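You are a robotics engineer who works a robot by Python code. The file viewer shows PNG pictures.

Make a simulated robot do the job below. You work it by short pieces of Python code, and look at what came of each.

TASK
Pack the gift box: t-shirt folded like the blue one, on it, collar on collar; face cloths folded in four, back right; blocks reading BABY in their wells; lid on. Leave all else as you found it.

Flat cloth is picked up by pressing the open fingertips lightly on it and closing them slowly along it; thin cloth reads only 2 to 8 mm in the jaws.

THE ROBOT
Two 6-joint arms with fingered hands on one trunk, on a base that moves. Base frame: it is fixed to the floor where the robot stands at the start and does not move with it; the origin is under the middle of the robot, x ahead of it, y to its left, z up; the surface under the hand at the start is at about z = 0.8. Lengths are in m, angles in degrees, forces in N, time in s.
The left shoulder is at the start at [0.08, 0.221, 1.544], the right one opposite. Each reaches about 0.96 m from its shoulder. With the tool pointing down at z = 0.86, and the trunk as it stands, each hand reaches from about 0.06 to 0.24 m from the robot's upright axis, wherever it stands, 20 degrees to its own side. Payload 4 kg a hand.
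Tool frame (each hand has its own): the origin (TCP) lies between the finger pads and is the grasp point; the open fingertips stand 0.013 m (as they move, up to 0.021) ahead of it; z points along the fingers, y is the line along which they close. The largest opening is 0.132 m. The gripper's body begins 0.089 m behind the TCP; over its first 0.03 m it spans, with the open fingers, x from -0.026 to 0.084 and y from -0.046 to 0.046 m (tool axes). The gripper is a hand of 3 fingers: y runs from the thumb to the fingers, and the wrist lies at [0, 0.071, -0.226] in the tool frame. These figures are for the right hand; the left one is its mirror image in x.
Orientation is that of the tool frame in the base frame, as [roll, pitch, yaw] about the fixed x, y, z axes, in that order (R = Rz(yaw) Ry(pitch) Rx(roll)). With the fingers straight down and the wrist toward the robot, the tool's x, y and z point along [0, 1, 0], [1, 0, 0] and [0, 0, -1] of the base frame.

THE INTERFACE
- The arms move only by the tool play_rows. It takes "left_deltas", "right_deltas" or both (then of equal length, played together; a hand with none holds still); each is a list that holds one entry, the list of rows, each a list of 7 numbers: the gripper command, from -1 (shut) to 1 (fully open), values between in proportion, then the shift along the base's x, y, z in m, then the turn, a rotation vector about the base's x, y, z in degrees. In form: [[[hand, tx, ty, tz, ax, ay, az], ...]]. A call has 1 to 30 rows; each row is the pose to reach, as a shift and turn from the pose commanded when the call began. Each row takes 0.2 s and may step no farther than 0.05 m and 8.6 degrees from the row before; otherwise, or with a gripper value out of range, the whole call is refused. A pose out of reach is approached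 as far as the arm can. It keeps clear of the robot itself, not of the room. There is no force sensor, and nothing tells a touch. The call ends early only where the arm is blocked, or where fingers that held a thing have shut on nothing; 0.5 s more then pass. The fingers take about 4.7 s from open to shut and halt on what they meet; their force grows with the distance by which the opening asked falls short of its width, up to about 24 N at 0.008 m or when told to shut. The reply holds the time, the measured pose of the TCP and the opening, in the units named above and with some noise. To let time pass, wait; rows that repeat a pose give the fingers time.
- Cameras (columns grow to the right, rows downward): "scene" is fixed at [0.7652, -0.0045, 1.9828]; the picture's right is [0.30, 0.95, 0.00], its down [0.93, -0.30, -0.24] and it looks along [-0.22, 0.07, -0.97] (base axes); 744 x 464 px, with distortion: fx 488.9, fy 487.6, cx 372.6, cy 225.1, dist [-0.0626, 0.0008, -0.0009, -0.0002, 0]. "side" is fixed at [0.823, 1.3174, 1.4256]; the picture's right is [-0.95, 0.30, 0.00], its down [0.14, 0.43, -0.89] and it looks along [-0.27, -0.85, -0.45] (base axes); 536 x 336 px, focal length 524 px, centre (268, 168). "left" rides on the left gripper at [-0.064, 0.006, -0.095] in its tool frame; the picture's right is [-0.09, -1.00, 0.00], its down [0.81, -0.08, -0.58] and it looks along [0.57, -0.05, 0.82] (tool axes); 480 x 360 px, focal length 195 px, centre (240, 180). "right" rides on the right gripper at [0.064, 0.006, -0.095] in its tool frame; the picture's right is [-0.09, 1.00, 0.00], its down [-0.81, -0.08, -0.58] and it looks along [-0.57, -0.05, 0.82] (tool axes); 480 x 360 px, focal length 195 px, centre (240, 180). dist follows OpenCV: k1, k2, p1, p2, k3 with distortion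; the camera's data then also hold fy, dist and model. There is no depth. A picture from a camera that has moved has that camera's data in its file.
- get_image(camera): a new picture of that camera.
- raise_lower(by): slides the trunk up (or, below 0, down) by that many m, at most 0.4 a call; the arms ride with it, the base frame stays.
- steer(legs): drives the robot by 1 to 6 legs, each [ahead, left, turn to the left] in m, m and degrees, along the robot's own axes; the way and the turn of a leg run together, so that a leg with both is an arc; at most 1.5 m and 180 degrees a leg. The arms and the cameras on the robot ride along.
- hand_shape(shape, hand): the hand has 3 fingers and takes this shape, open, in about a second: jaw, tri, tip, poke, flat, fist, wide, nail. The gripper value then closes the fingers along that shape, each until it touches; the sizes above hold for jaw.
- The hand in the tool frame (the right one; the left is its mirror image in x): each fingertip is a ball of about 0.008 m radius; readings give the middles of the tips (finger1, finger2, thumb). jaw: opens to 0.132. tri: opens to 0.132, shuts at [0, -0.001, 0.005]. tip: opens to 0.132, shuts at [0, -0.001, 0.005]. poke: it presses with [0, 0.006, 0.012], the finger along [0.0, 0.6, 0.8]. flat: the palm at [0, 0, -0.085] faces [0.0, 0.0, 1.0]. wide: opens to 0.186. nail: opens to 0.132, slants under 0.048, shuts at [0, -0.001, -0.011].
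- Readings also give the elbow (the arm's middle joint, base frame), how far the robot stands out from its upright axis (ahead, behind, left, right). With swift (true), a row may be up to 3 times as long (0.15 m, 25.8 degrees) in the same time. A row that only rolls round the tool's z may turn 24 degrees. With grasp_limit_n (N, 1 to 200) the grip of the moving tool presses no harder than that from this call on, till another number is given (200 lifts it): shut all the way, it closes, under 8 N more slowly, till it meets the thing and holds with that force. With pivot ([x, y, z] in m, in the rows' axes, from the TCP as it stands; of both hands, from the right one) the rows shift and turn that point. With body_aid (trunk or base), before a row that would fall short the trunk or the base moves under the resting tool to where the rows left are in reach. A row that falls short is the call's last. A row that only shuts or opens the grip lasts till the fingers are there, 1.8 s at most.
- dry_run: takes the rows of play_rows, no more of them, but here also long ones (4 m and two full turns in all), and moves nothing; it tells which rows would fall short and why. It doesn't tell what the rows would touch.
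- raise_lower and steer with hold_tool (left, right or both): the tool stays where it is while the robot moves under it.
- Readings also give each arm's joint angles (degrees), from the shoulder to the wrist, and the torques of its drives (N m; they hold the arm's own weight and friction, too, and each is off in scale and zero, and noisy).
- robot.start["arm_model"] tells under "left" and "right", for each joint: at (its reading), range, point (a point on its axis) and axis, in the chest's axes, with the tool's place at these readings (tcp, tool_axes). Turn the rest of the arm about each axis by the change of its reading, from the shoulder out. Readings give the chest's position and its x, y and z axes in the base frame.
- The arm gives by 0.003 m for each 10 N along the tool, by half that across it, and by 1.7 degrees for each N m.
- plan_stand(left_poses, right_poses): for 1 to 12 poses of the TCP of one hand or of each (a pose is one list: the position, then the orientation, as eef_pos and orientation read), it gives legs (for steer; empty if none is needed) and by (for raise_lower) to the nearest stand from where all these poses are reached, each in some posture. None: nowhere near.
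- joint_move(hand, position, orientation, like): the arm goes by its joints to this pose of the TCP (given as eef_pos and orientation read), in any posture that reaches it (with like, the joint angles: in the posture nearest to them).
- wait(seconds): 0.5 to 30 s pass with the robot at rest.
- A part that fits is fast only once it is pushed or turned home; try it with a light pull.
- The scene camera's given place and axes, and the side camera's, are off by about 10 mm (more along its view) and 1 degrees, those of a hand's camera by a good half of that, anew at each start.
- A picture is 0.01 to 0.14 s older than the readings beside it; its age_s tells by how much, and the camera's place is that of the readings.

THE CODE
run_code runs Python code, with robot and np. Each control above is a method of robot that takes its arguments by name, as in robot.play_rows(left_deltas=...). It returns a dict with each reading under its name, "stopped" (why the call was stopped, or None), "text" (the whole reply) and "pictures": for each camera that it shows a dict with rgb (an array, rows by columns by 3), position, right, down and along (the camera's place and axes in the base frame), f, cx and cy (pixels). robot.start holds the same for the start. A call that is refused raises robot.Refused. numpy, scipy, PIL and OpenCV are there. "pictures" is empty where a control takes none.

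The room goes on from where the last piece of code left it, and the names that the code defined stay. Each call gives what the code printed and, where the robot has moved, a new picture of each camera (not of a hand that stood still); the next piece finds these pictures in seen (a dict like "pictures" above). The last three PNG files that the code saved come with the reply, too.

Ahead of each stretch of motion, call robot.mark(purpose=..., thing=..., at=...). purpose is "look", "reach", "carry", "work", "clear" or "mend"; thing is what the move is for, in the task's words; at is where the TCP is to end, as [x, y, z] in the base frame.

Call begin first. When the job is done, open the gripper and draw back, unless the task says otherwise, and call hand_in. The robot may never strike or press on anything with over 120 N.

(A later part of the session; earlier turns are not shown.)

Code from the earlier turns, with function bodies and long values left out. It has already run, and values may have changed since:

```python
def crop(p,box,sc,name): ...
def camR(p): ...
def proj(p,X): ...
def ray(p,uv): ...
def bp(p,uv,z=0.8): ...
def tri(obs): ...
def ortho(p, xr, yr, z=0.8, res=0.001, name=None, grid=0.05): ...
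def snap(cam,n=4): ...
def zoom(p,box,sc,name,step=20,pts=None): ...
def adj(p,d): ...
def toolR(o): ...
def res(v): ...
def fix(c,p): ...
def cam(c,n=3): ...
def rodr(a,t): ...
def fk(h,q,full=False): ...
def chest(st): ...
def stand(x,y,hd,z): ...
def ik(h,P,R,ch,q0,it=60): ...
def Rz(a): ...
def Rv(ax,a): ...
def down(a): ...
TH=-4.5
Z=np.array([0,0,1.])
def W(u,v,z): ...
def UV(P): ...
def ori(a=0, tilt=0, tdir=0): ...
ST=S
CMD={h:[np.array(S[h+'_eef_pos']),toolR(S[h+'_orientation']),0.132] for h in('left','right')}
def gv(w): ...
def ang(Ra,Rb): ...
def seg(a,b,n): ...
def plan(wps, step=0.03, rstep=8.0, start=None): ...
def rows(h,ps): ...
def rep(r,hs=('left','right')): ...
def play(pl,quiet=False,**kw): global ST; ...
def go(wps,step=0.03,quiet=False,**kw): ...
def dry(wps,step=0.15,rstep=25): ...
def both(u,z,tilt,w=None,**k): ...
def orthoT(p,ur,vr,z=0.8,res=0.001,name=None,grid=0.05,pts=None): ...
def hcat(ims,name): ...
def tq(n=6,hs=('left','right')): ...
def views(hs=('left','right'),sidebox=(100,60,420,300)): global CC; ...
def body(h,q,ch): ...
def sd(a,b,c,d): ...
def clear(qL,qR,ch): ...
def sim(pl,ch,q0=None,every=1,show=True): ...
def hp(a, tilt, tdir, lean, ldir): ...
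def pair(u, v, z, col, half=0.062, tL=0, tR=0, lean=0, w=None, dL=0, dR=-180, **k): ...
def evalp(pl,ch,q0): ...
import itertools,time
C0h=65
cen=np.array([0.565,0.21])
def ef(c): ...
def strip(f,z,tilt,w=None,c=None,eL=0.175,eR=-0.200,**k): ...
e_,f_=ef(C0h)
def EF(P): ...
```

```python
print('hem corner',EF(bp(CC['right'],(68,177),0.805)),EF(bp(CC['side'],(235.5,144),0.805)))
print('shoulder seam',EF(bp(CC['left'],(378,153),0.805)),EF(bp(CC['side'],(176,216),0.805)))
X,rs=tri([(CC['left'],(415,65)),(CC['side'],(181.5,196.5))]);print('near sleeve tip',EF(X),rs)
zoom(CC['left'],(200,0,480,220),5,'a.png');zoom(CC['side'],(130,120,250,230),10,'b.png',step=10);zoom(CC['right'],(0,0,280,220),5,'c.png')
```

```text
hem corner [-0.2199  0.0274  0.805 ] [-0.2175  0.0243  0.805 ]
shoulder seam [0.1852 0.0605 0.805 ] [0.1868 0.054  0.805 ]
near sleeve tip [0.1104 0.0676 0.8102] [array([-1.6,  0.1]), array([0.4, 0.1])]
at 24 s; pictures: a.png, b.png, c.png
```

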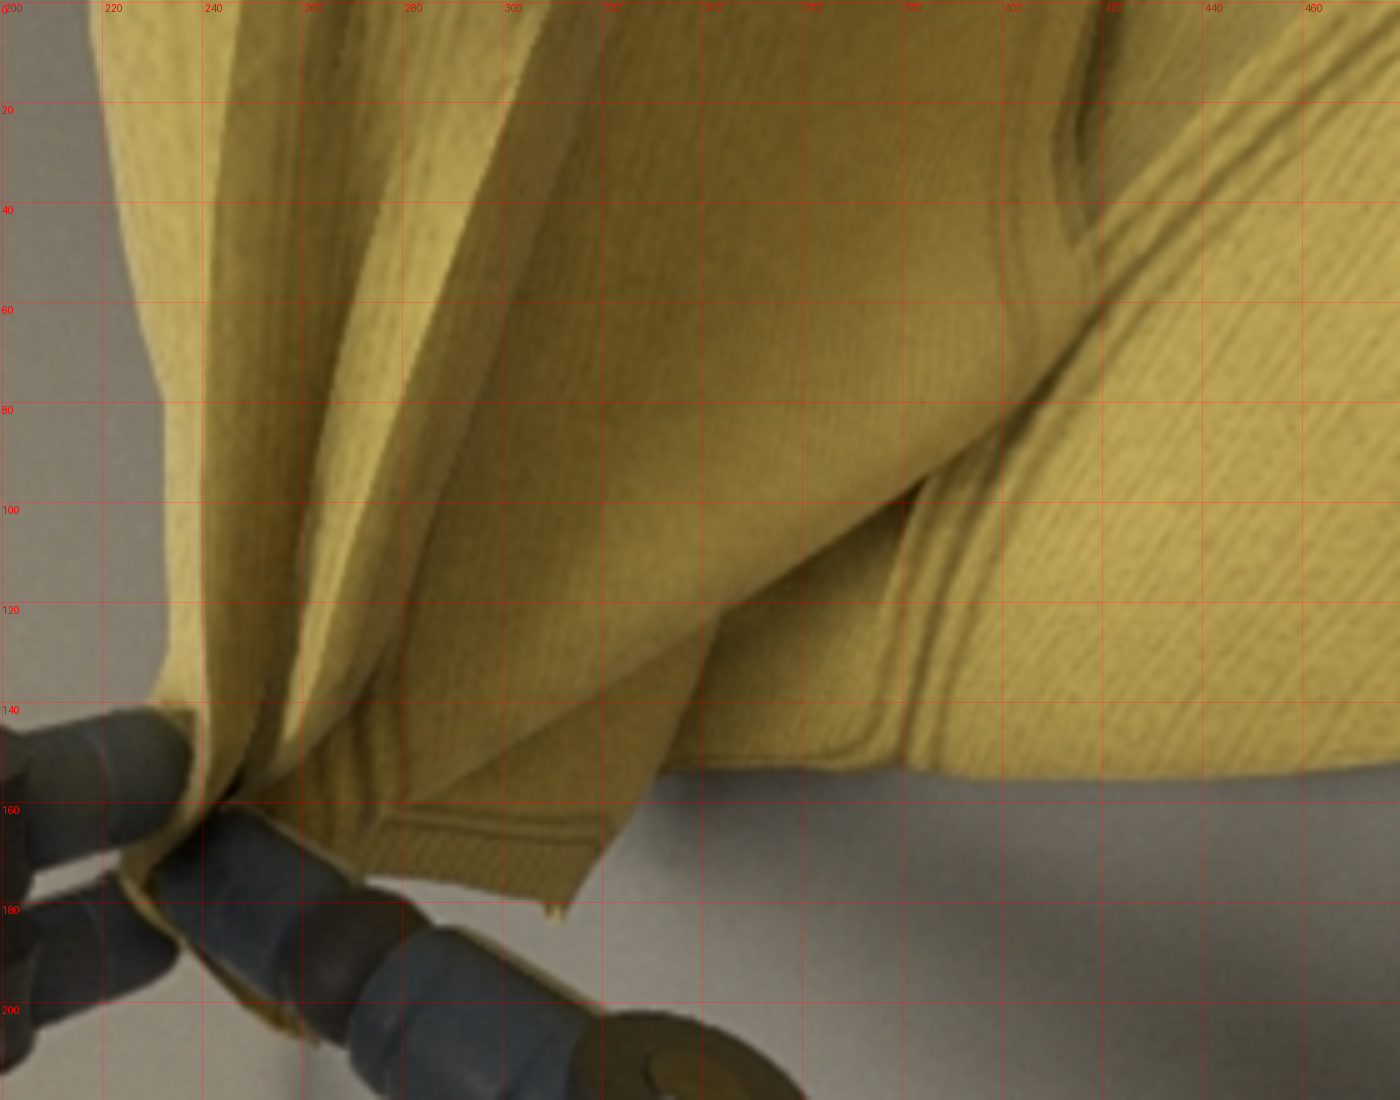

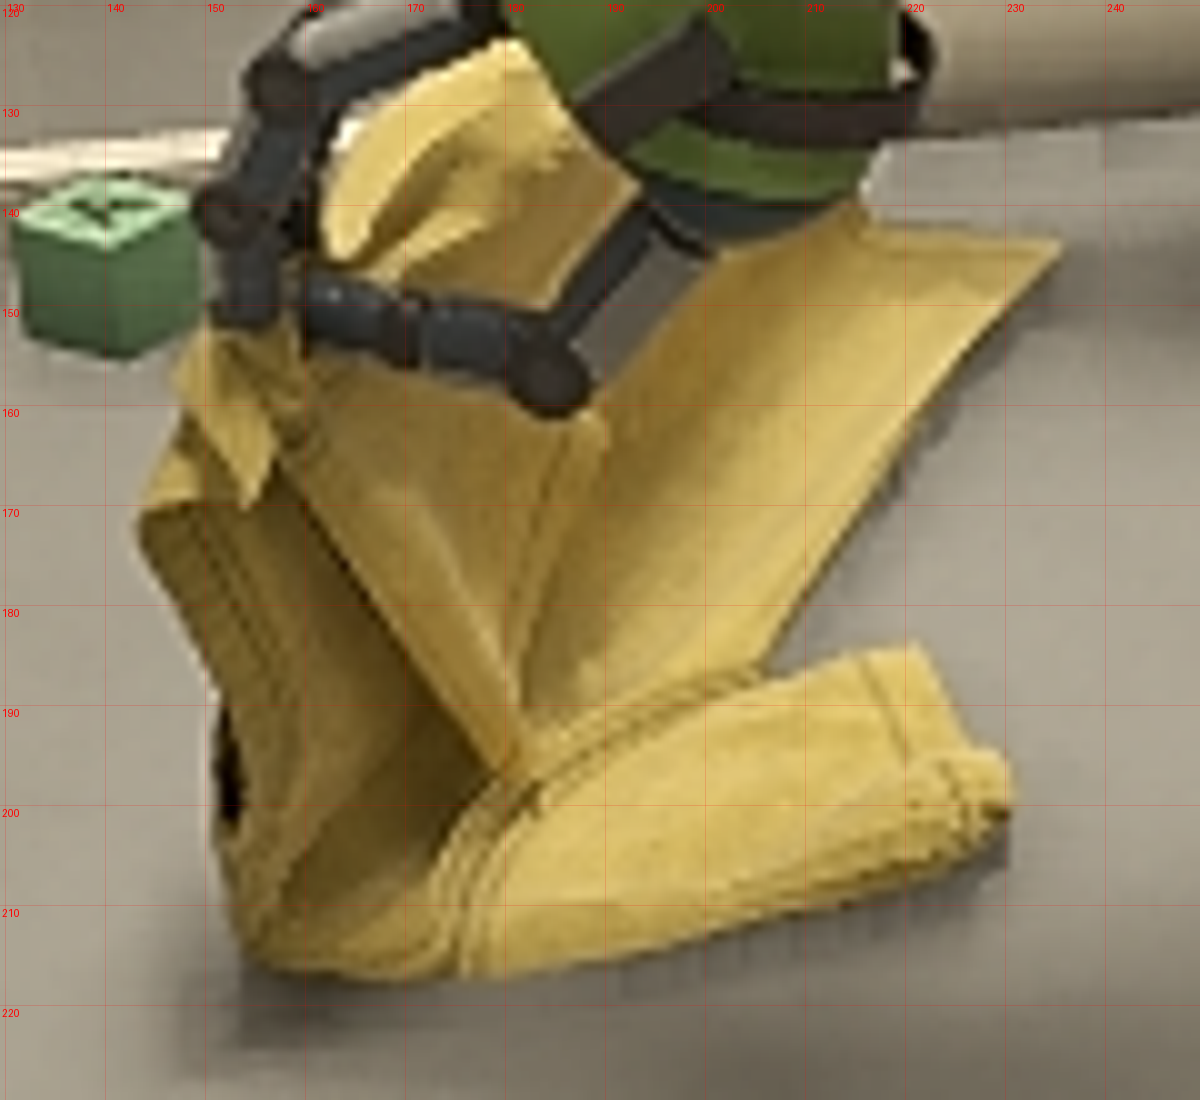

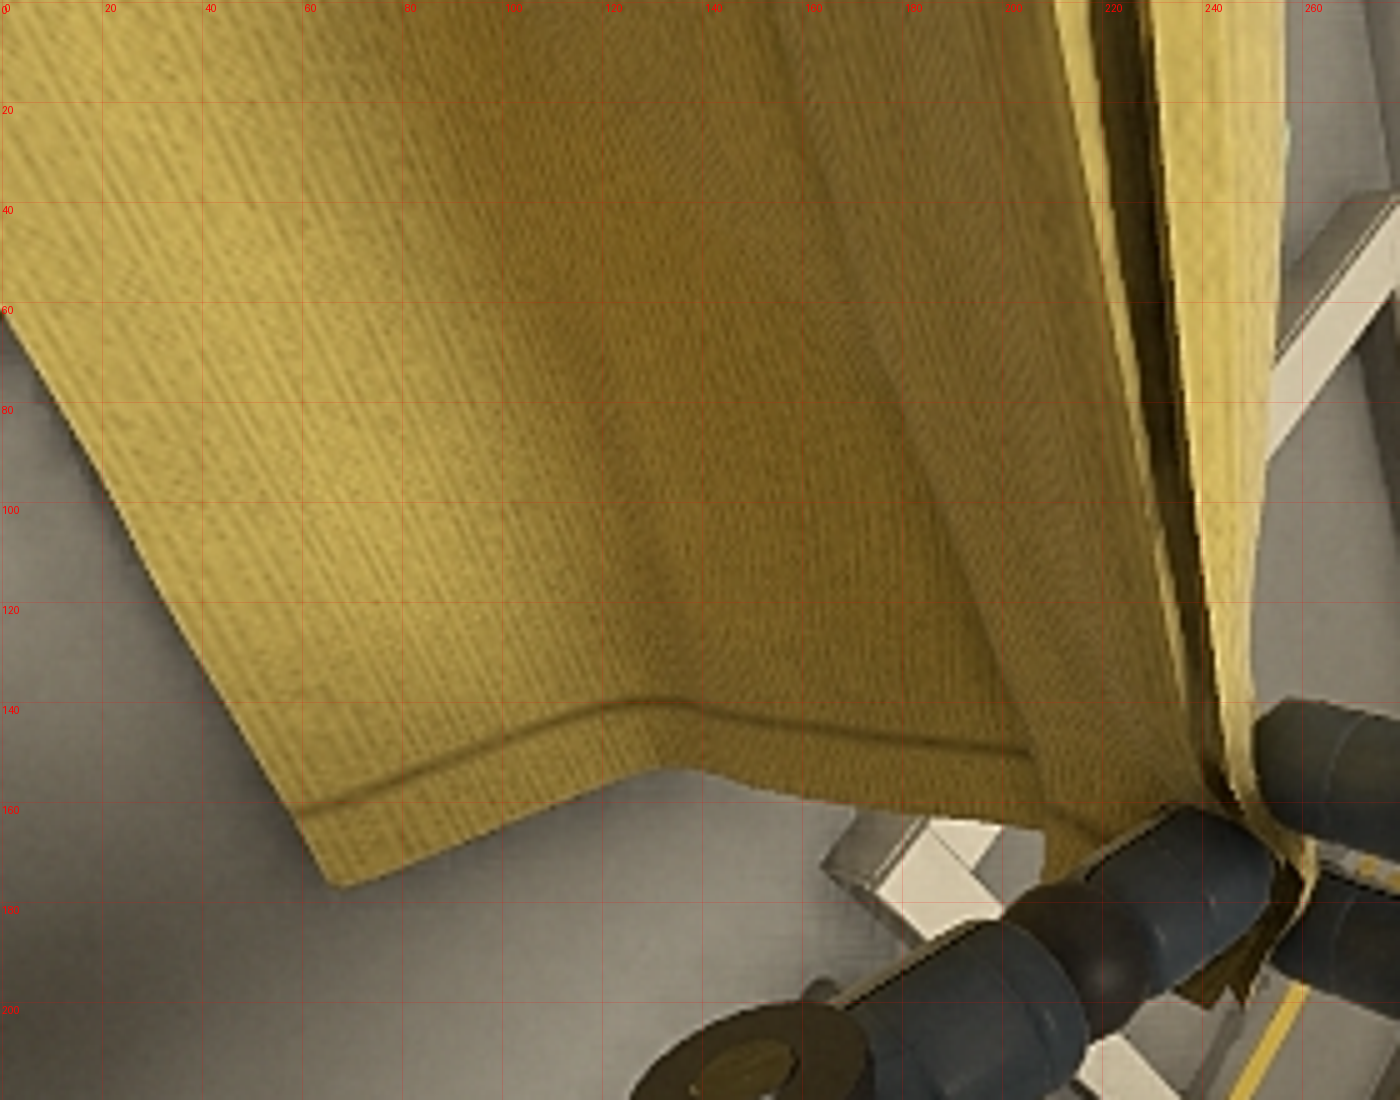

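```python
r=go([strip(0.102,0.961,53),strip(0.06,0.947,52),strip(0.0,0.908,50),strip(-0.036,0.862,47)],step=0.014)
views(sidebox=(120,80,340,240))
def orthoE(p,er,fr,z=0.81,res=0.0006,name=None,grid=0.02):
    # picture: up=+e (collar), right=+f
    q=dict(p);R=Rz(-TH-C0h);o=W(*cen,0)
    q['position']=R@(p['position']-o)
    for k in('right','down','along'): q[k]=R@p[k]
    return ortho(q,er,(-fr[1],-fr[0]),z,res,name,grid)
orthoE(CC['scene'],(-0.28,0.28),(-0.16,0.16),name='c.png');
```

```text
left uvz [0.6041 0.383  0.8635] err mm [-2.2 -0.8  1.5] rot 0.1 gap 0.0084 q [20.8, 19.6, 0.0, 54.0, 5.7, -69.0, -52.1]
   tips [[-0.0122, 0.0068, 0.0034], [0.0118, 0.0073, 0.0031], [0.0001, -0.0054, -0.0003]] tipz [0.8661 0.8667 0.8598] tq [1.86, 15.69, 0.01, 7.56, 0.12, 0.37, 0.29]
right uvz [0.4462 0.0435 0.8636] err mm [-1.7 -0.4  1.6] rot 0.2 gap 0.0093 q [-47.3, 3.5, 0.0, 75.5, -7.2, -77.5, 78.4]
   tips [[0.0123, 0.0077, 0.003], [-0.0121, 0.0079, 0.0043], [-0.0001, -0.0049, 0.0]] tipz [0.8672 0.8665 0.86  ] tq [0.85, 12.12, 0.94, 10.76, -0.12, 0.06, 0.24]
t 28.5 chest [0.0033, 0.0015, 1.5438] base [-0.0011, 0.0023, 0.1]
at 29 s; pictures: scene, right, left, side, a.png, b.png, c.png
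```

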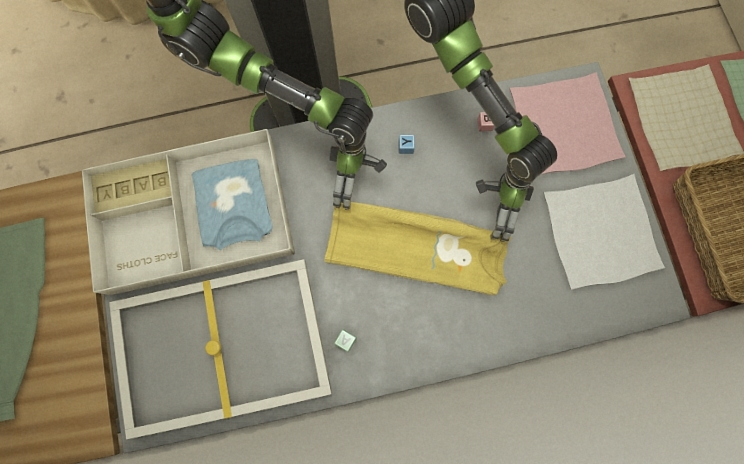

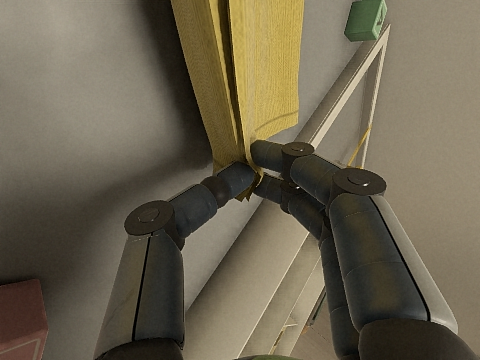

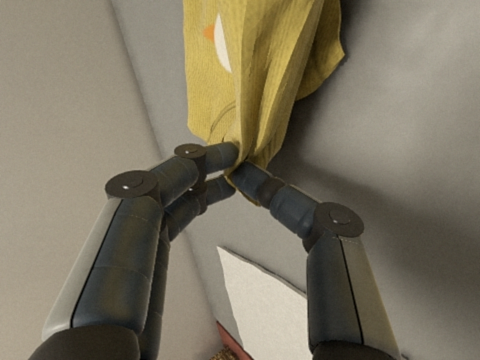

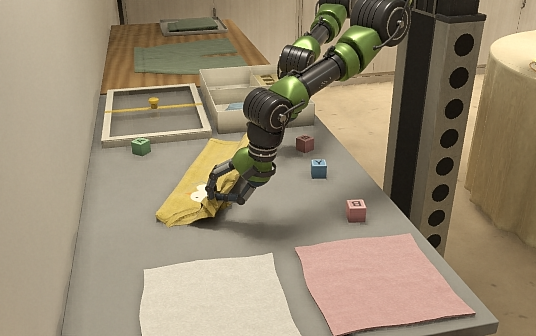

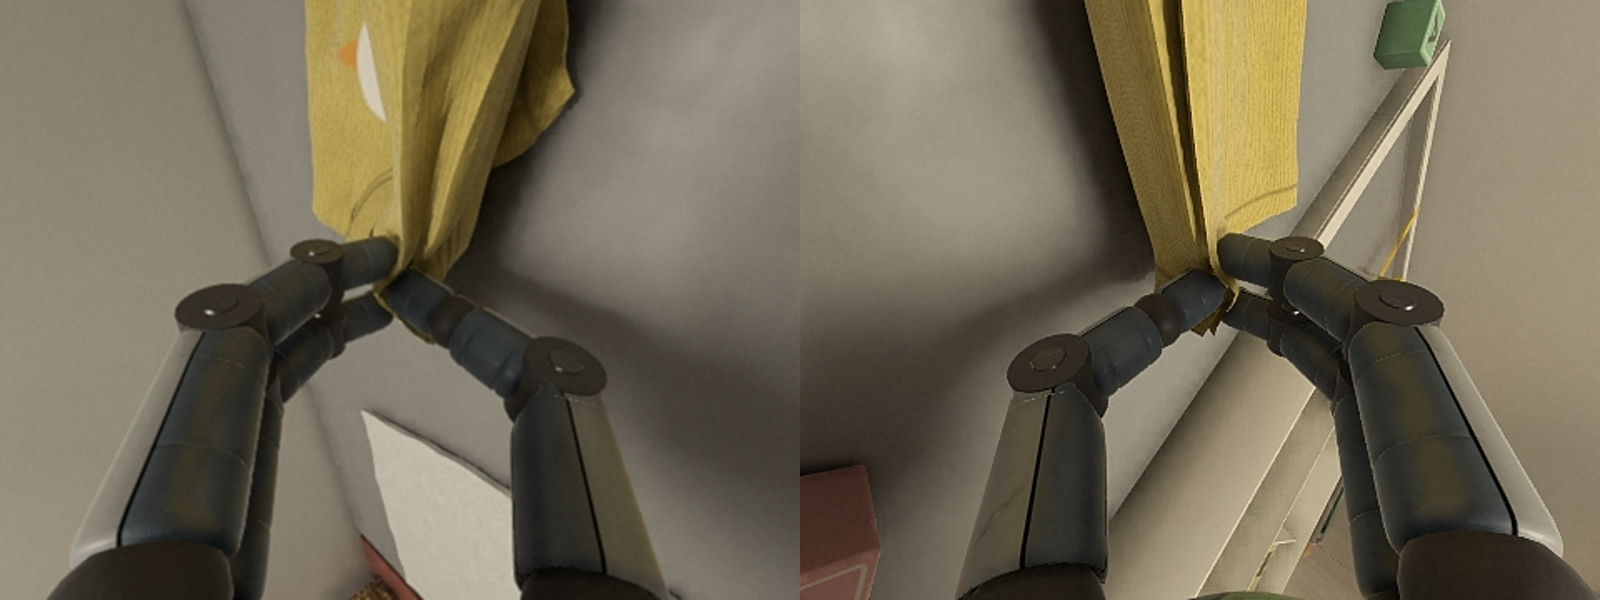

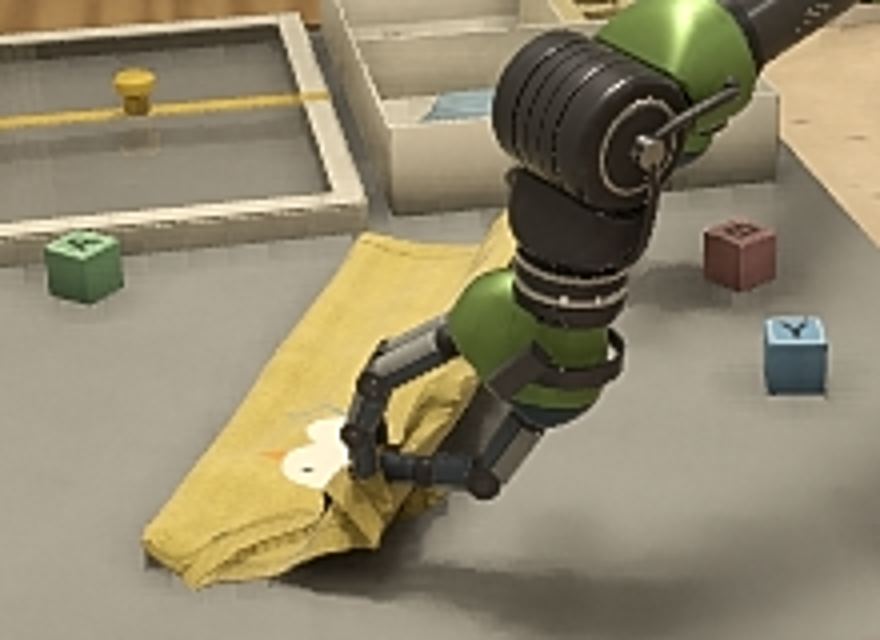

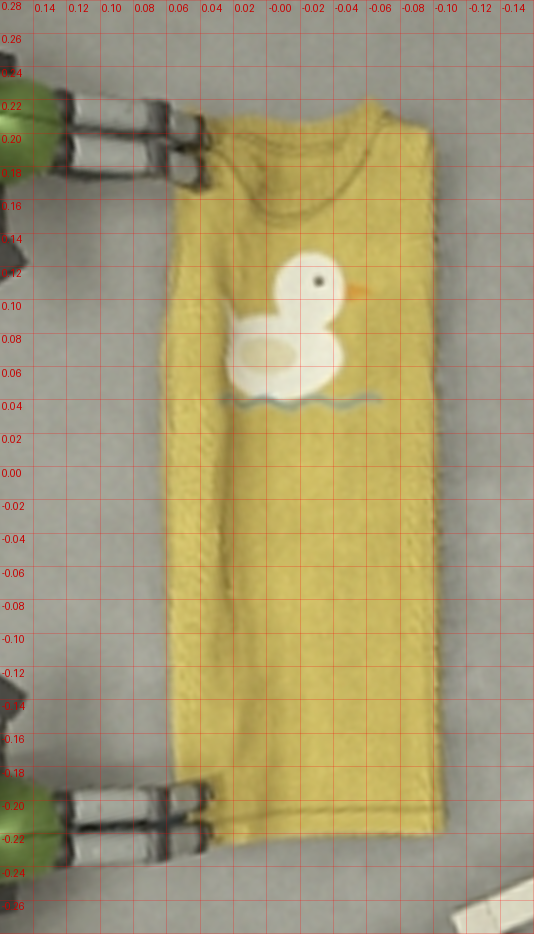

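```python
r=go([strip(-0.052,0.84,45),strip(-0.060,0.826,42)],step=0.012,quiet=True)
robot.mark(purpose='clear',thing='t-shirt',at=[float(x) for x in strip(-0.115,0.875,30)['left'][0]])
r=go([strip(-0.060,0.832,42,0.03,n=6),strip(-0.095,0.845,40,0.036),strip(-0.115,0.88,30,0.05)],step=0.014)
views(sidebox=(120,80,340,240))
orthoE(CC['scene'],(-0.28,0.28),(-0.16,0.16),name='c.png');
```

```text
left uvz [0.5328 0.4172 0.8816] err mm [-1.9 -0.   1.6] rot 0.2 gap 0.047 q [22.1, 15.5, 0.0, 67.6, -8.0, -89.4, -51.0]
   tips [[-0.012, 0.0314, 0.0059], [0.0126, 0.0315, 0.0057], [0.0, -0.0341, 0.0052]] tipz [0.8921 0.8923 0.8601] tq [0.21, 14.76, -0.21, 7.5, -0.1, -0.01, 0.21]
right uvz [0.3746 0.0771 0.8819] err mm [-1.6 -0.2  1.9] rot 0.1 gap 0.0502 q [-49.2, 1.4, 0.0, 85.5, 9.9, -88.8, 78.2]
   tips [[0.011, 0.0336, 0.0051], [-0.0116, 0.0327, 0.0048], [0.0005, -0.0344, 0.0038]] tipz [0.8942 0.894  0.8615] tq [-0.03, 13.11, 1.04, 10.91, 0.04, 0.21, 0.13]
t 33.4 chest [0.0031, 0.0016, 1.5438] base [-0.0011, 0.0023, 0.1]
at 33 s; pictures: scene, right, left, side, a.png, b.png, c.png
```

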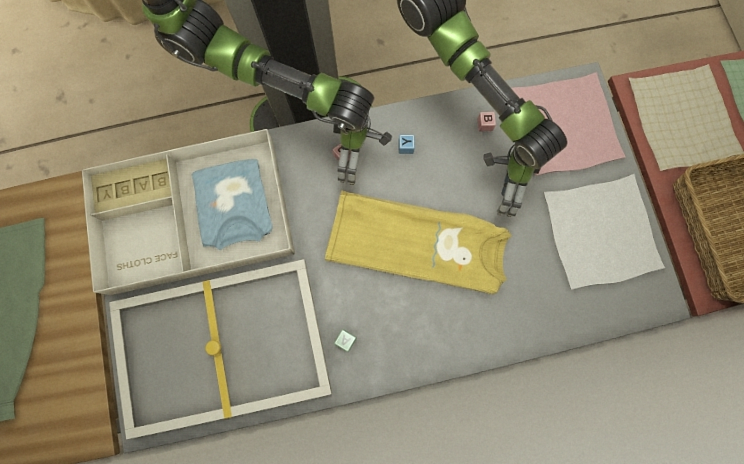

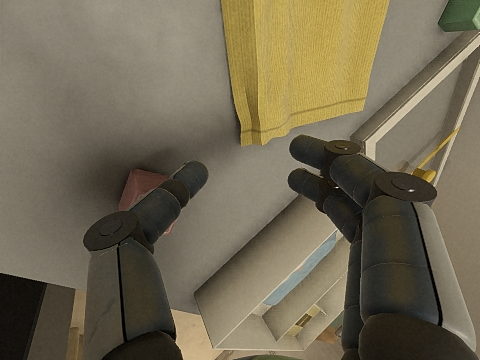

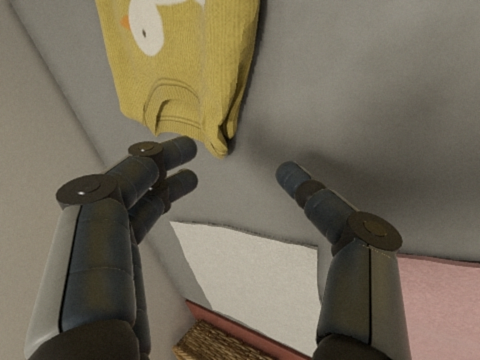

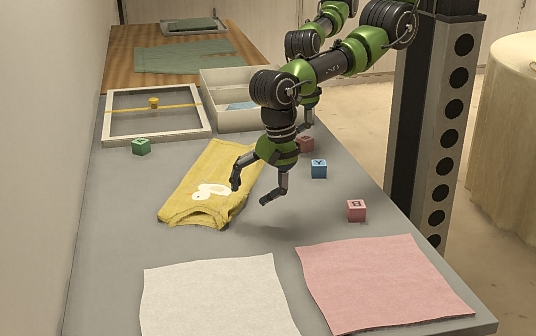

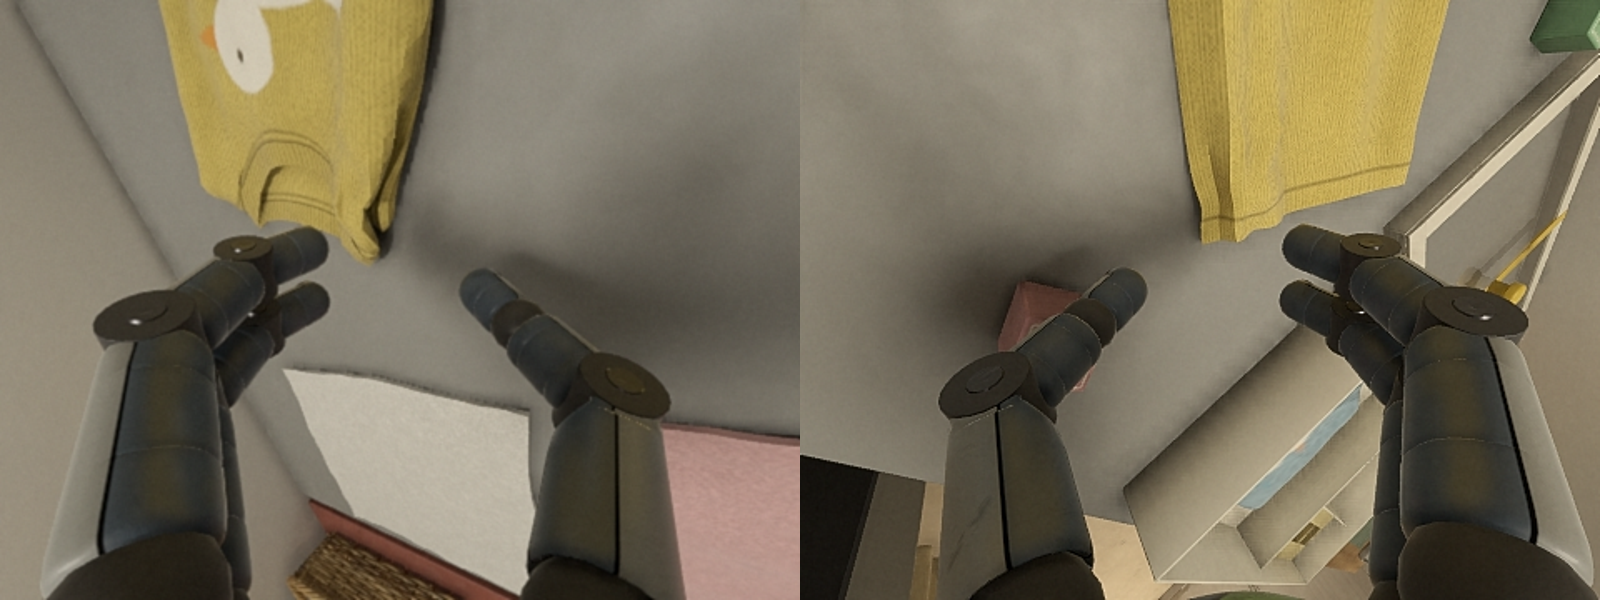

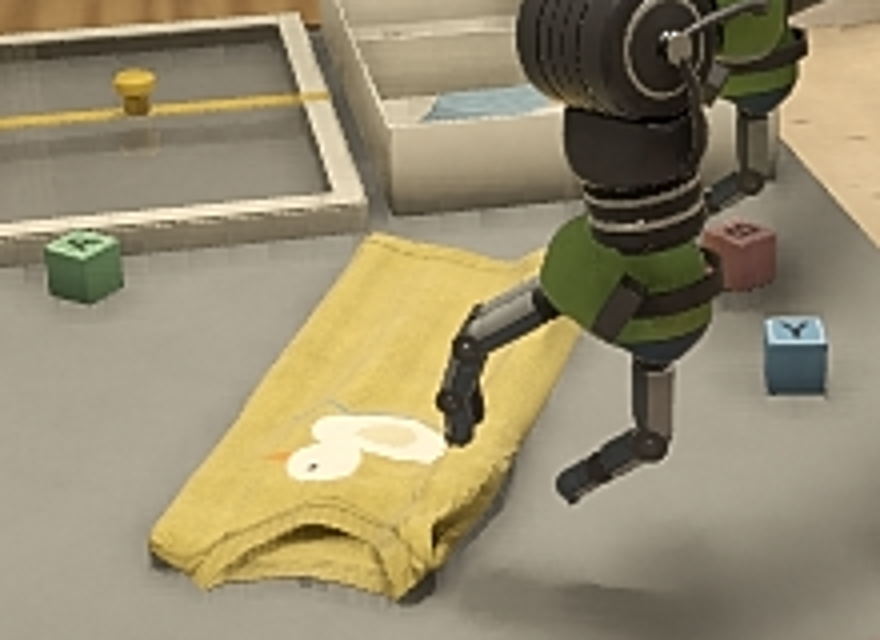

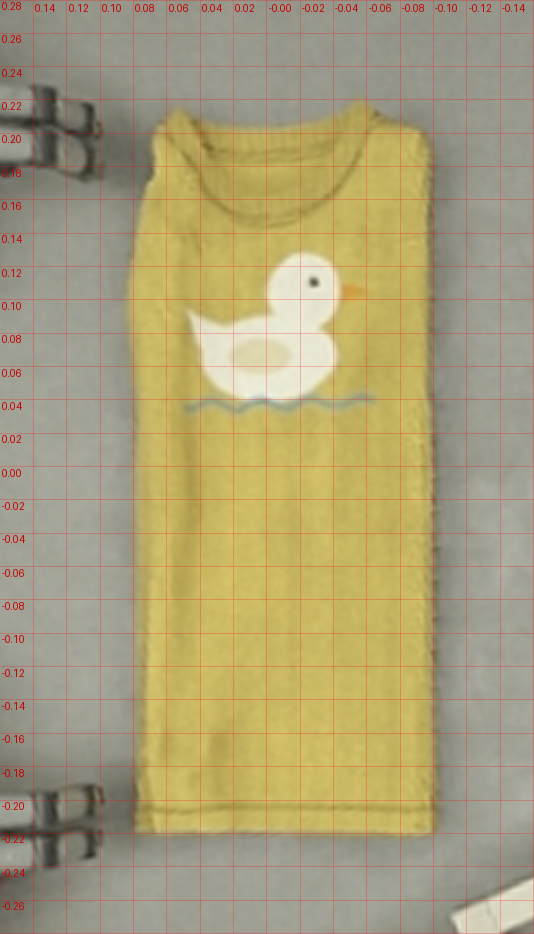

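```python
pc=cen+0.01*f_-0.006*e_; print(pc)
def op2(lean0=4,lean1=8,dR=-172,half=0.06):
    k=dict(dL=-180,dR=dR,half=half)
    pre=[pair(*pc,0.90,65,lean=lean0,w=0.065,**k),pair(*pc,0.82,65,lean=lean0,**k)]
    car=[pair(*pc,0.92,65,lean=lean1,**k),pair(pc[0]-0.02,pc[1]-0.03,1.05,60,lean=lean1,**k),pair(0.52,0.0,1.10,35,lean=lean1,**k),pair(0.49,-0.228,1.10,0,lean=lean1,**k),pair(0.49,-0.228,1.04,0,lean=lean1,**k),pair(0.295,-0.228,0.86,0,lean=lean1,tL=20,tR=20,**k)]
    return pre,car
for by,zc in((0,1.44),(0,1.40),(0.06,1.46),(0.06,1.42)):
    pre,car=op2()
    ch=stand(0,by,0,zc)
    st={h:list(pre[0][h]) for h in('left','right')}
    pl=plan(pre+car,0.05,12,start=st)
    q0={'left':[0,5,0,85,-30,-90,-100],'right':[-30,40,0,50,30,-65,135]}
    print(by,zc); sim(pl,ch,q0={h:np.array(q0[h],float) for h in q0},every=2)
```

```text
[0.5715 0.2003]
0 1.44
0  l [-12, 5, 100, -37, -88, -110] e0.000 dq15 r [-27, 40, 48, 33, -61, 130] e0.000 dq5 (np.float64(0.032), 3, 2)
2  l [-12, 5, 87, -38, -78, -102] e0.000 dq7 r [-27, 55, 5, 48, -39, 107] e0.007 dq31 (np.float64(0.049), 3, 2)
4  l [-12, 4, 105, -35, -88, -110] e0.000 dq8 r [-25, 60, 16, 41, -55, -172] e0.365 dq62 (np.float64(0.042), 7, 8)
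6  l [-14, 7, 117, -36, -99, -120] e0.000 dq6 r [-25, 41, 66, 31, -78, -172] e0.242 dq14 (np.float64(0.031), 7, 8)
8  l [-19, 10, 123, -36, -106, -126] e0.000 dq4 r [-21, 34, 86, 29, -89, -172] e0.189 dq10 (np.float64(0.034), 8, 8)
10  l [-26, 13, 124, -35, -108, -130] e0.000 dq4 r [-15, 27, 102, 27, -95, -172] e0.151 dq8 (np.float64(0.037), 8, 8)
12  l [-33, 16, 123, -34, -109, -133] e0.000 dq3 r [-8, 22, 114, 26, -101, -172] e0.124 dq6 (np.float64(0.044), 8, 8)
14  l [-41, 21, 116, -30, -104, -135] e0.000 dq4 r [3, 15, 125, 24, -103, -172] e0.106 dq6 (np.float64(0.043), 8, 8)
16  l [-47, 26, 106, -25, -98, -139] e0.000 dq5 r [17, 11, 131, 24, -105, -172] e0.100 dq7 (np.float64(0.046), 8, 8)
18  l [-50, 27, 98, -23, -91, -139] e0.000 dq4 r [24, 7, 130, 24, -100, -172] e0.112 dq5 (np.float64(0.047), 8, 8)
20  l [-54, 19, 100, -27, -83, -133] e0.000 dq6 r [27, -5, 131, 26, -88, -172] e0.148 dq9 (np.float64(0.041), 8, 8)
22  l [-63, 8, 102, -39, -77, -120] e0.000 dq7 r [36, -20, 133, 35, -74, -172] e0.229 dq7 (np.float64(0.034), 7, 8)
24  l [-75, 1, 98, -52, -75, -103] e0.000 dq9 r [54, -29, 129, 51, -72, -172] e0.364 dq11 (np.float64(0.01), 3, 1)
25  l [-81, -1, 94, -58, -76, -93] e0.000 dq10 r [68, -29, 123, 59, -78, -172] e0.438 dq14 (np.float64(-0.013), 3, 1)
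worst 0.8886 clear (np.float64(-0.013), 3, 1)
0 1.4
0  l [-12, 7, 105, -37, -94, -114] e0.000 dq20 r [-27, 39, 56, 31, -67, 135] e0.000 dq6 (np.float64(0.029), 3, 2)
2  l [-12, 5, 94, -37, -83, -106] e0.000 dq6 r [-27, 43, 35, 36, -54, 124] e0.000 dq12 (np.float64(0.037), 3, 2)
4  l [-12, 5, 110, -35, -93, -114] e0.000 dq7 r [-26, 41, 55, 34, -71, 136] e0.000 dq8 (np.float64(0.052), 3, 2)
6  l [-14, 10, 121, -36, -105, -124] e0.000 dq6 r [-25, 38, 75, 31, -84, 147] e0.000 dq9 (np.float64(0.057), 3, 2)
8  l [-19, 14, 126, -37, -112, -131] e0.000 dq4 r [-21, 35, 91, 29, -94, 156] e0.000 dq9 (np.float64(0.06), 3, 3)
10  l [-26, 17, 126, -37, -113, -134] e0.000 dq4 r [-15, 29, 106, 27, -100, 163] e0.000 dq7 (np.float64(0.057), 3, 3)
12  l [-33, 21, 124, -35, -114, -137] e0.000 dq3 r [-8, 25, 117, 26, -106, 168] e0.000 dq5 (np.float64(0.058), 3, 3)
14  l [-41, 25, 117, -31, -110, -139] e0.000 dq4 r [3, 19, 127, 25, -109, 171] e0.000 dq6 (np.float64(0.052), 3, 3)
16  l [-47, 30, 108, -26, -103, -141] e0.000 dq5 r [17, 16, 133, 25, -111, 172] e0.004 dq7 (np.float64(0.054), 3, 3)
18  l [-50, 31, 100, -23, -96, -141] e0.000 dq4 r [24, 11, 133, 24, -106, 170] e0.000 dq5 (np.float64(0.057), 3, 3)
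20  l [-54, 22, 103, -27, -89, -136] e0.000 dq7 r [27, -3, 135, 26, -94, 164] e0.000 dq10 (np.float64(0.058), 3, 3)
22  l [-63, 10, 107, -38, -82, -124] e0.000 dq6 r [35, -22, 139, 34, -77, 149] e0.000 dq10 (np.float64(0.057), 3, 2)
24  l [-75, 2, 104, -51, -79, -108] e0.000 dq9 r [53, -37, 134, 51, -69, 120] e0.000 dq16 (np.float64(0.016), 3, 1)
25  l [-81, -1, 101, -57, -80, -99] e0.000 dq9 r [68, -42, 130, 60, -75, 102] e0.000 dq18 (np.float64(-0.02), 3, 1)
worst 0.0049 clear (np.float64(-0.02), 3, 1)
0.06 1.46
0  l [-20, 8, 94, -39, -90, -102] e0.000 dq20 r [-22, 35, 53, 34, -65, 126] e0.000 dq9 (np.float64(0.025), 3, 2)
2  l [-20, 8, 80, -40, -80, -93] e0.000 dq7 r [-22, 44, 23, 44, -48, 110] e0.000 dq20 (np.float64(0.042), 3, 2)
4  l [-20, 6, 100, -38, -90, -102] e0.000 dq9 r [-20, 36, 53, 37, -69, 128] e0.000 dq10 (np.float64(0.042), 3, 1)
6  l [-22, 8, 112, -38, -100, -112] e0.000 dq6 r [-19, 32, 76, 33, -82, 140] e0.000 dq10 (np.float64(0.046), 3, 1)
8  l [-27, 11, 117, -39, -106, -119] e0.000 dq4 r [-15, 28, 92, 32, -91, 149] e0.000 dq8 (np.float64(0.054), 3, 2)
10  l [-34, 15, 117, -38, -107, -122] e0.000 dq3 r [-8, 22, 105, 30, -96, 154] e0.000 dq6 (np.float64(0.061), 3, 2)
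12  l [-40, 19, 115, -37, -107, -126] e0.000 dq3 r [0, 18, 115, 30, -101, 159] e0.000 dq5 (np.float64(0.063), 3, 3)
14  l [-47, 24, 106, -32, -101, -129] e0.000 dq5 r [12, 13, 123, 29, -102, 161] e0.000 dq6 (np.float64(0.056), 3, 3)
16  l [-52, 31, 95, -27, -93, -132] e0.000 dq6 r [26, 11, 126, 29, -103, 162] e0.000 dq7 (np.float64(0.057), 3, 3)
18  l [-54, 33, 86, -25, -85, -133] e0.000 dq4 r [32, 8, 124, 28, -98, 160] e0.000 dq5 (np.float64(0.06), 3, 3)
20  l [-58, 25, 87, -30, -79, -127] e0.000 dq6 r [36, -3, 124, 31, -87, 152] e0.000 dq8 (np.float64(0.06), 3, 2)
22  l [-67, 16, 89, -41, -75, -114] e0.000 dq7 r [46, -18, 125, 41, -76, 135] e0.000 dq10 (np.float64(0.034), 3, 1)
24  l [-77, 10, 84, -54, -73, -97] e0.000 dq9 r [63, -29, 120, 56, -74, 109] e0.000 dq14 (np.float64(-0.012), 3, 1)
25  l [-82, 9, 79, -60, -74, -88] e0.000 dq9 r [75, -31, 115, 62, -79, 95] e0.000 dq14 (np.float64(-0.033), 3, 1)
worst 0.0002 clear (np.float64(-0.033), 3, 1)
0.06 1.42
0  l [-20, 9, 100, -39, -95, -106] e0.000 dq20 r [-22, 34, 61, 33, -71, 130] e0.000 dq11 (np.float64(0.022), 3, 2)
2  l [-20, 7, 88, -39, -85, -98] e0.000 dq6 r [-22, 37, 43, 37, -58, 120] e0.000 dq11 (np.float64(0.031), 3, 2)
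4  l [-20, 7, 105, -38, -95, -106] e0.000 dq8 r [-20, 36, 61, 36, -74, 132] e0.000 dq8 (np.float64(0.039), 3, 1)
6  l [-22, 11, 116, -39, -106, -116] e0.000 dq5 r [-19, 33, 80, 33, -87, 143] e0.000 dq8 (np.float64(0.047), 3, 2)
8  l [-27, 15, 120, -41, -111, -123] e0.000 dq4 r [-15, 30, 95, 32, -96, 151] e0.000 dq8 (np.float64(0.056), 3, 2)
10  l [-34, 18, 119, -40, -112, -127] e0.000 dq3 r [-8, 25, 107, 31, -101, 157] e0.000 dq6 (np.float64(0.06), 3, 3)
12  l [-40, 23, 117, -38, -112, -130] e0.000 dq3 r [0, 22, 117, 31, -106, 162] e0.000 dq5 (np.float64(0.061), 3, 3)
14  l [-47, 28, 108, -33, -106, -132] e0.000 dq5 r [12, 18, 125, 30, -108, 165] e0.000 dq6 (np.float64(0.055), 3, 3)
16  l [-52, 34, 97, -28, -98, -135] e0.000 dq6 r [26, 15, 128, 30, -109, 166] e0.000 dq7 (np.float64(0.056), 3, 3)
18  l [-54, 35, 88, -25, -90, -135] e0.000 dq3 r [32, 12, 127, 29, -104, 163] e0.000 dq5 (np.float64(0.059), 3, 3)
20  l [-58, 27, 90, -29, -84, -130] e0.000 dq6 r [36, 0, 128, 31, -94, 155] e0.000 dq9 (np.float64(0.061), 3, 3)
22  l [-67, 17, 94, -40, -79, -118] e0.000 dq6 r [46, -17, 131, 40, -81, 139] e0.000 dq9 (np.float64(0.037), 3, 2)
24  l [-77, 10, 91, -52, -77, -102] e0.000 dq8 r [63, -29, 127, 54, -78, 114] e0.000 dq13 (np.float64(-0.017), 3, 1)
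25  l [-82, 8, 87, -58, -78, -94] e0.000 dq9 r [75, -32, 122, 61, -82, 100] e0.000 dq14 (np.float64(-0.043), 3, 1)
worst 0.0002 clear (np.float64(-0.043), 3, 1)
at 33 s; pictures: none, as the robot has not moved
```

```python
def pair2(u,v,z,col,half=0.06,tL=0,tR=0,lL=0,lR=0,w=None,dL=-180,dR=-180,**k):
    d=Rz(TH+col-90)@[1,0,0]; c=W(u,v,z)
    return dict(left=(c-d*half,hp(col+dL,tL,col,lL,col-90),w),right=(c+d*half,hp(col+dR,tR,col,lR,col+90),w),**k)
for bx,by,dR,t in itertools.product((0,-0.07,-0.14),(0,-0.07),(-170,-160),(0,20)):
    ch=stand(bx,by,0,1.42);k=dict(dR=dR,lL=8,lR=4)
    w0=pair2(0.49,-0.228,1.10,0,w=0,**k)
    st={h:list(w0[h]) for h in('left','right')}
    pl=plan([w0,pair2(0.49,-0.228,1.04,0,**k),pair2(0.295,-0.228,0.85,0,tL=t,tR=t,**k)],0.05,12,start=st)
    q0={'left':[-47,30,0,100,-26,-100,-141],'right':[17,16,0,130,25,-108,165]}
    print(bx,by,dR,t,np.round(evalp(pl,ch,q0),3),len(pl['left']))
```

```text
0 0 -170 0 [0.    0.036 4.02  9.   ] 9
0 0 -170 20 [ 0.    -0.006  4.02   9.   ] 9
0 0 -160 0 [0.    0.034 4.805 9.   ] 9
0 0 -160 20 [ 0.    -0.012  4.805  9.   ] 9
0 -0.07 -170 0 [0.015 9.    0.    0.   ] 9
0 -0.07 -170 20 [0.015 9.    0.    0.   ] 9
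0 -0.07 -160 0 [0.    0.055 4.018 9.   ] 9
0 -0.07 -160 20 [0.    0.055 4.018 9.   ] 9
-0.07 0 -170 0 [0.    0.043 3.483 9.   ] 9
-0.07 0 -170 20 [0.    0.041 3.483 9.   ] 9
-0.07 0 -160 0 [0.    0.056 9.885 9.   ] 9
-0.07 0 -160 20 [0.    0.043 9.885 9.   ] 9
-0.07 -0.07 -170 0 [0.016 9.    0.    0.   ] 9
-0.07 -0.07 -170 20 [0.016 9.    0.    0.   ] 9
-0.07 -0.07 -160 0 [0.    0.055 4.444 9.   ] 9
-0.07 -0.07 -160 20 [0.    0.055 4.444 9.   ] 9
-0.14 0 -170 0 [0.    0.043 3.508 9.   ] 9
-0.14 0 -170 20 [0.    0.043 3.508 9.   ] 9
-0.14 0 -160 0 [ 0.     0.056 11.352  9.   ] 9
-0.14 0 -160 20 [ 0.     0.056 11.352  9.   ] 9
-0.14 -0.07 -170 0 [0.014 9.    0.    0.   ] 9
-0.14 -0.07 -170 20 [0.014 9.    0.    0.   ] 9
-0.14 -0.07 -160 0 [0.    0.054 5.373 9.   ] 9
-0.14 -0.07 -160 20 [0.    0.054 5.373 9.   ] 9
at 33 s; pictures: none, as the robot has not moved
```

```python
K2=dict(dR=-174,lL=3,lR=3)
DZ=0.125
w1=pair2(*pc,0.885+DZ,65,w=0.065,**K2)
pl=plan([w1],0.03,7)
q=sim(pl,chest(ST),every=2)
ch=(chest(ST)[0]-[0,0,DZ],chest(ST)[1])
w2=pair2(*pc,0.885,65,w=0.065,**K2); st={h:list(w2[h]) for h in('left','right')}
sim(plan([pair2(*pc,0.818,65,**K2)],0.02,start=st),ch,q);
dry([w1]);
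```

```text
0  l [20, 15, 69, -11, -90, -55] e0.000 dq4 r [-46, 5, 83, 12, -88, 81] e0.000 dq3 (np.float64(0.118), 1, 3)
2  l [15, 13, 76, -16, -91, -63] e0.000 dq4 r [-42, 10, 80, 16, -87, 88] e0.000 dq4 (np.float64(0.108), 1, 3)
4  l [10, 11, 81, -21, -92, -71] e0.000 dq4 r [-38, 15, 76, 20, -85, 96] e0.000 dq4 (np.float64(0.105), 1, 3)
6  l [5, 10, 86, -25, -93, -80] e0.000 dq4 r [-35, 20, 72, 24, -81, 104] e0.000 dq4 (np.float64(0.068), 3, 3)
8  l [0, 8, 91, -30, -93, -89] e0.000 dq4 r [-32, 25, 67, 27, -77, 112] e0.000 dq4 (np.float64(0.029), 3, 3)
10  l [-5, 8, 95, -33, -92, -98] e0.000 dq4 r [-30, 31, 61, 29, -71, 120] e0.000 dq4 (np.float64(0.01), 3, 3)
12  l [-10, 7, 98, -36, -91, -107] e0.000 dq5 r [-28, 36, 54, 30, -65, 129] e0.000 dq4 (np.float64(0.019), 3, 3)
13  l [-13, 7, 99, -37, -90, -111] e0.000 dq5 r [-27, 39, 50, 30, -61, 133] e0.000 dq4 (np.float64(0.024), 3, 2)
worst 0.0 clear (np.float64(0.01), 3, 3)
0  l [-13, 6, 97, -37, -88, -109] e0.000 dq2 r [-27, 40, 46, 31, -58, 131] e0.000 dq4 (np.float64(0.025), 3, 2)
1  l [-13, 6, 95, -37, -86, -108] e0.000 dq2 r [-27, 41, 41, 33, -55, 129] e0.000 dq5 (np.float64(0.027), 3, 2)
2  l [-13, 6, 92, -37, -83, -106] e0.000 dq3 r [-27, 42, 36, 35, -52, 126] e0.000 dq6 (np.float64(0.03), 3, 2)
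3  l [-13, 6, 89, -38, -81, -104] e0.000 dq3 r [-27, 45, 27, 37, -47, 122] e0.000 dq8 (np.float64(0.033), 3, 2)
worst 0.0002 clear (np.float64(0.025), 3, 2)
4 every row is in reach
left fingertips at the last pose, as now bent (base frame): [[0.505, 0.162, 1.005], [0.526, 0.15, 1.006], [0.548, 0.214, 1.007]]
right fingertips at the last pose, as now bent (base frame): [[0.634, 0.09, 1.005], [0.612, 0.099, 1.007], [0.65, 0.156, 1.007]]
at 33 s; pictures: scene, side
```

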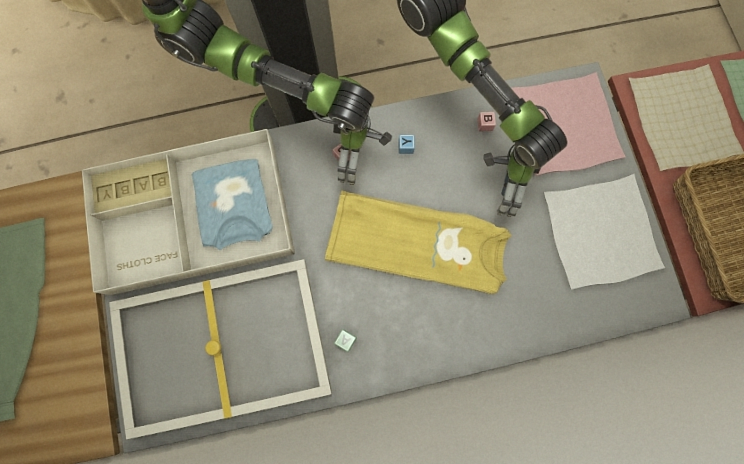

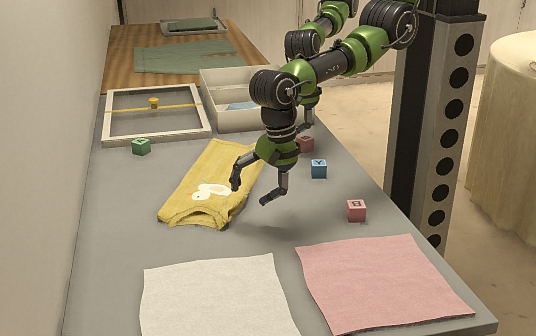

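```python
def lerp(h,tg,t):
    a=CMD[h];b=[np.array(tg[0]),tg[1],tg[2]]
    return tuple(seg(a,b,100)[int(t*100)-1])
mid=dict(left=lerp('left',w1['left'],0.55),right=lerp('right',w1['right'],0.8))
pl=plan([mid,w1],0.03,8);sim(pl,chest(ST),show=False)
robot.mark(purpose='reach',thing='t-shirt (middle, to fold it in half)',at=[float(x) for x in W(*pc,0.82)])
r=play(pl)
def trunk(by,**k):
    global ST
    r=robot.raise_lower(by=by,**k);ST=r
    if r['stopped']:print(r['text'])
    for h in CMD:
        if k.get('hold_tool') not in(h,'both'): CMD[h][0]=CMD[h][0]+Z*by
    rep(r);return r
if not r['stopped']: trunk(-DZ)
views(sidebox=(120,40,340,240))
```

```text
worst 0.0002 clear (np.float64(0.024), 3, 2)
left uvz [0.5156 0.2254 1.0121] err mm [-1.5 -0.2  2.1] rot 0.2 gap 0.0644 q [-12.9, 5.7, 0.0, 101.4, -37.2, -90.6, -111.3]
   tips [[-0.0124, 0.0404, 0.0069], [0.0122, 0.0394, 0.0046], [0.0002, -0.0409, 0.0052]] tipz [1.0045 1.0082 1.0069] tq [0.67, 10.46, 0.16, 7.14, -0.4, 0.12, 0.16]
right uvz [0.6249 0.1746 1.0117] err mm [-1.  -0.4  1.7] rot 0.2 gap 0.0641 q [-27.2, 37.8, 0.0, 53.2, 29.8, -62.5, 134.5]
   tips [[0.0125, 0.0398, 0.0044], [-0.0122, 0.0401, 0.0047], [0.0001, -0.0418, 0.0036]] tipz [1.0065 1.0075 1.0082] tq [0.5, 30.07, 0.66, 11.67, 0.31, 0.65, 0.17]
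t 37.0 chest [0.0043, 0.0009, 1.5438] base [-0.0011, 0.0023, 0.1]
left uvz [0.5152 0.2248 0.8881] err mm [-1.9 -0.9  3.1] rot 0.2 gap 0.0644 q [-13.0, 5.7, 0.0, 101.6, -37.2, -90.7, -111.3]
   tips [[-0.0124, 0.0404, 0.0069], [0.0122, 0.0394, 0.0046], [0.0002, -0.0409, 0.0052]] tipz [0.8806 0.8843 0.8828] tq [1.36, 11.13, -0.25, 7.91, -0.51, 0.1, 0.17]
right uvz [0.6246 0.1743 0.887 ] err mm [-1.3 -0.6  2. ] rot 0.2 gap 0.0641 q [-27.2, 37.6, 0.0, 53.5, 29.7, -62.5, 134.5]
   tips [[0.0125, 0.0398, 0.0044], [-0.0122, 0.0401, 0.0047], [0.0001, -0.0418, 0.0036]] tipz [0.8818 0.8828 0.8835] tq [0.26, 29.34, 0.87, 11.63, 0.29, 0.51, 0.16]
t 39.0 chest [0.0042, 0.0009, 1.419] base [-0.0011, 0.0023, 0.1]
at 39 s; pictures: scene, right, left, side, a.png, b.png
```

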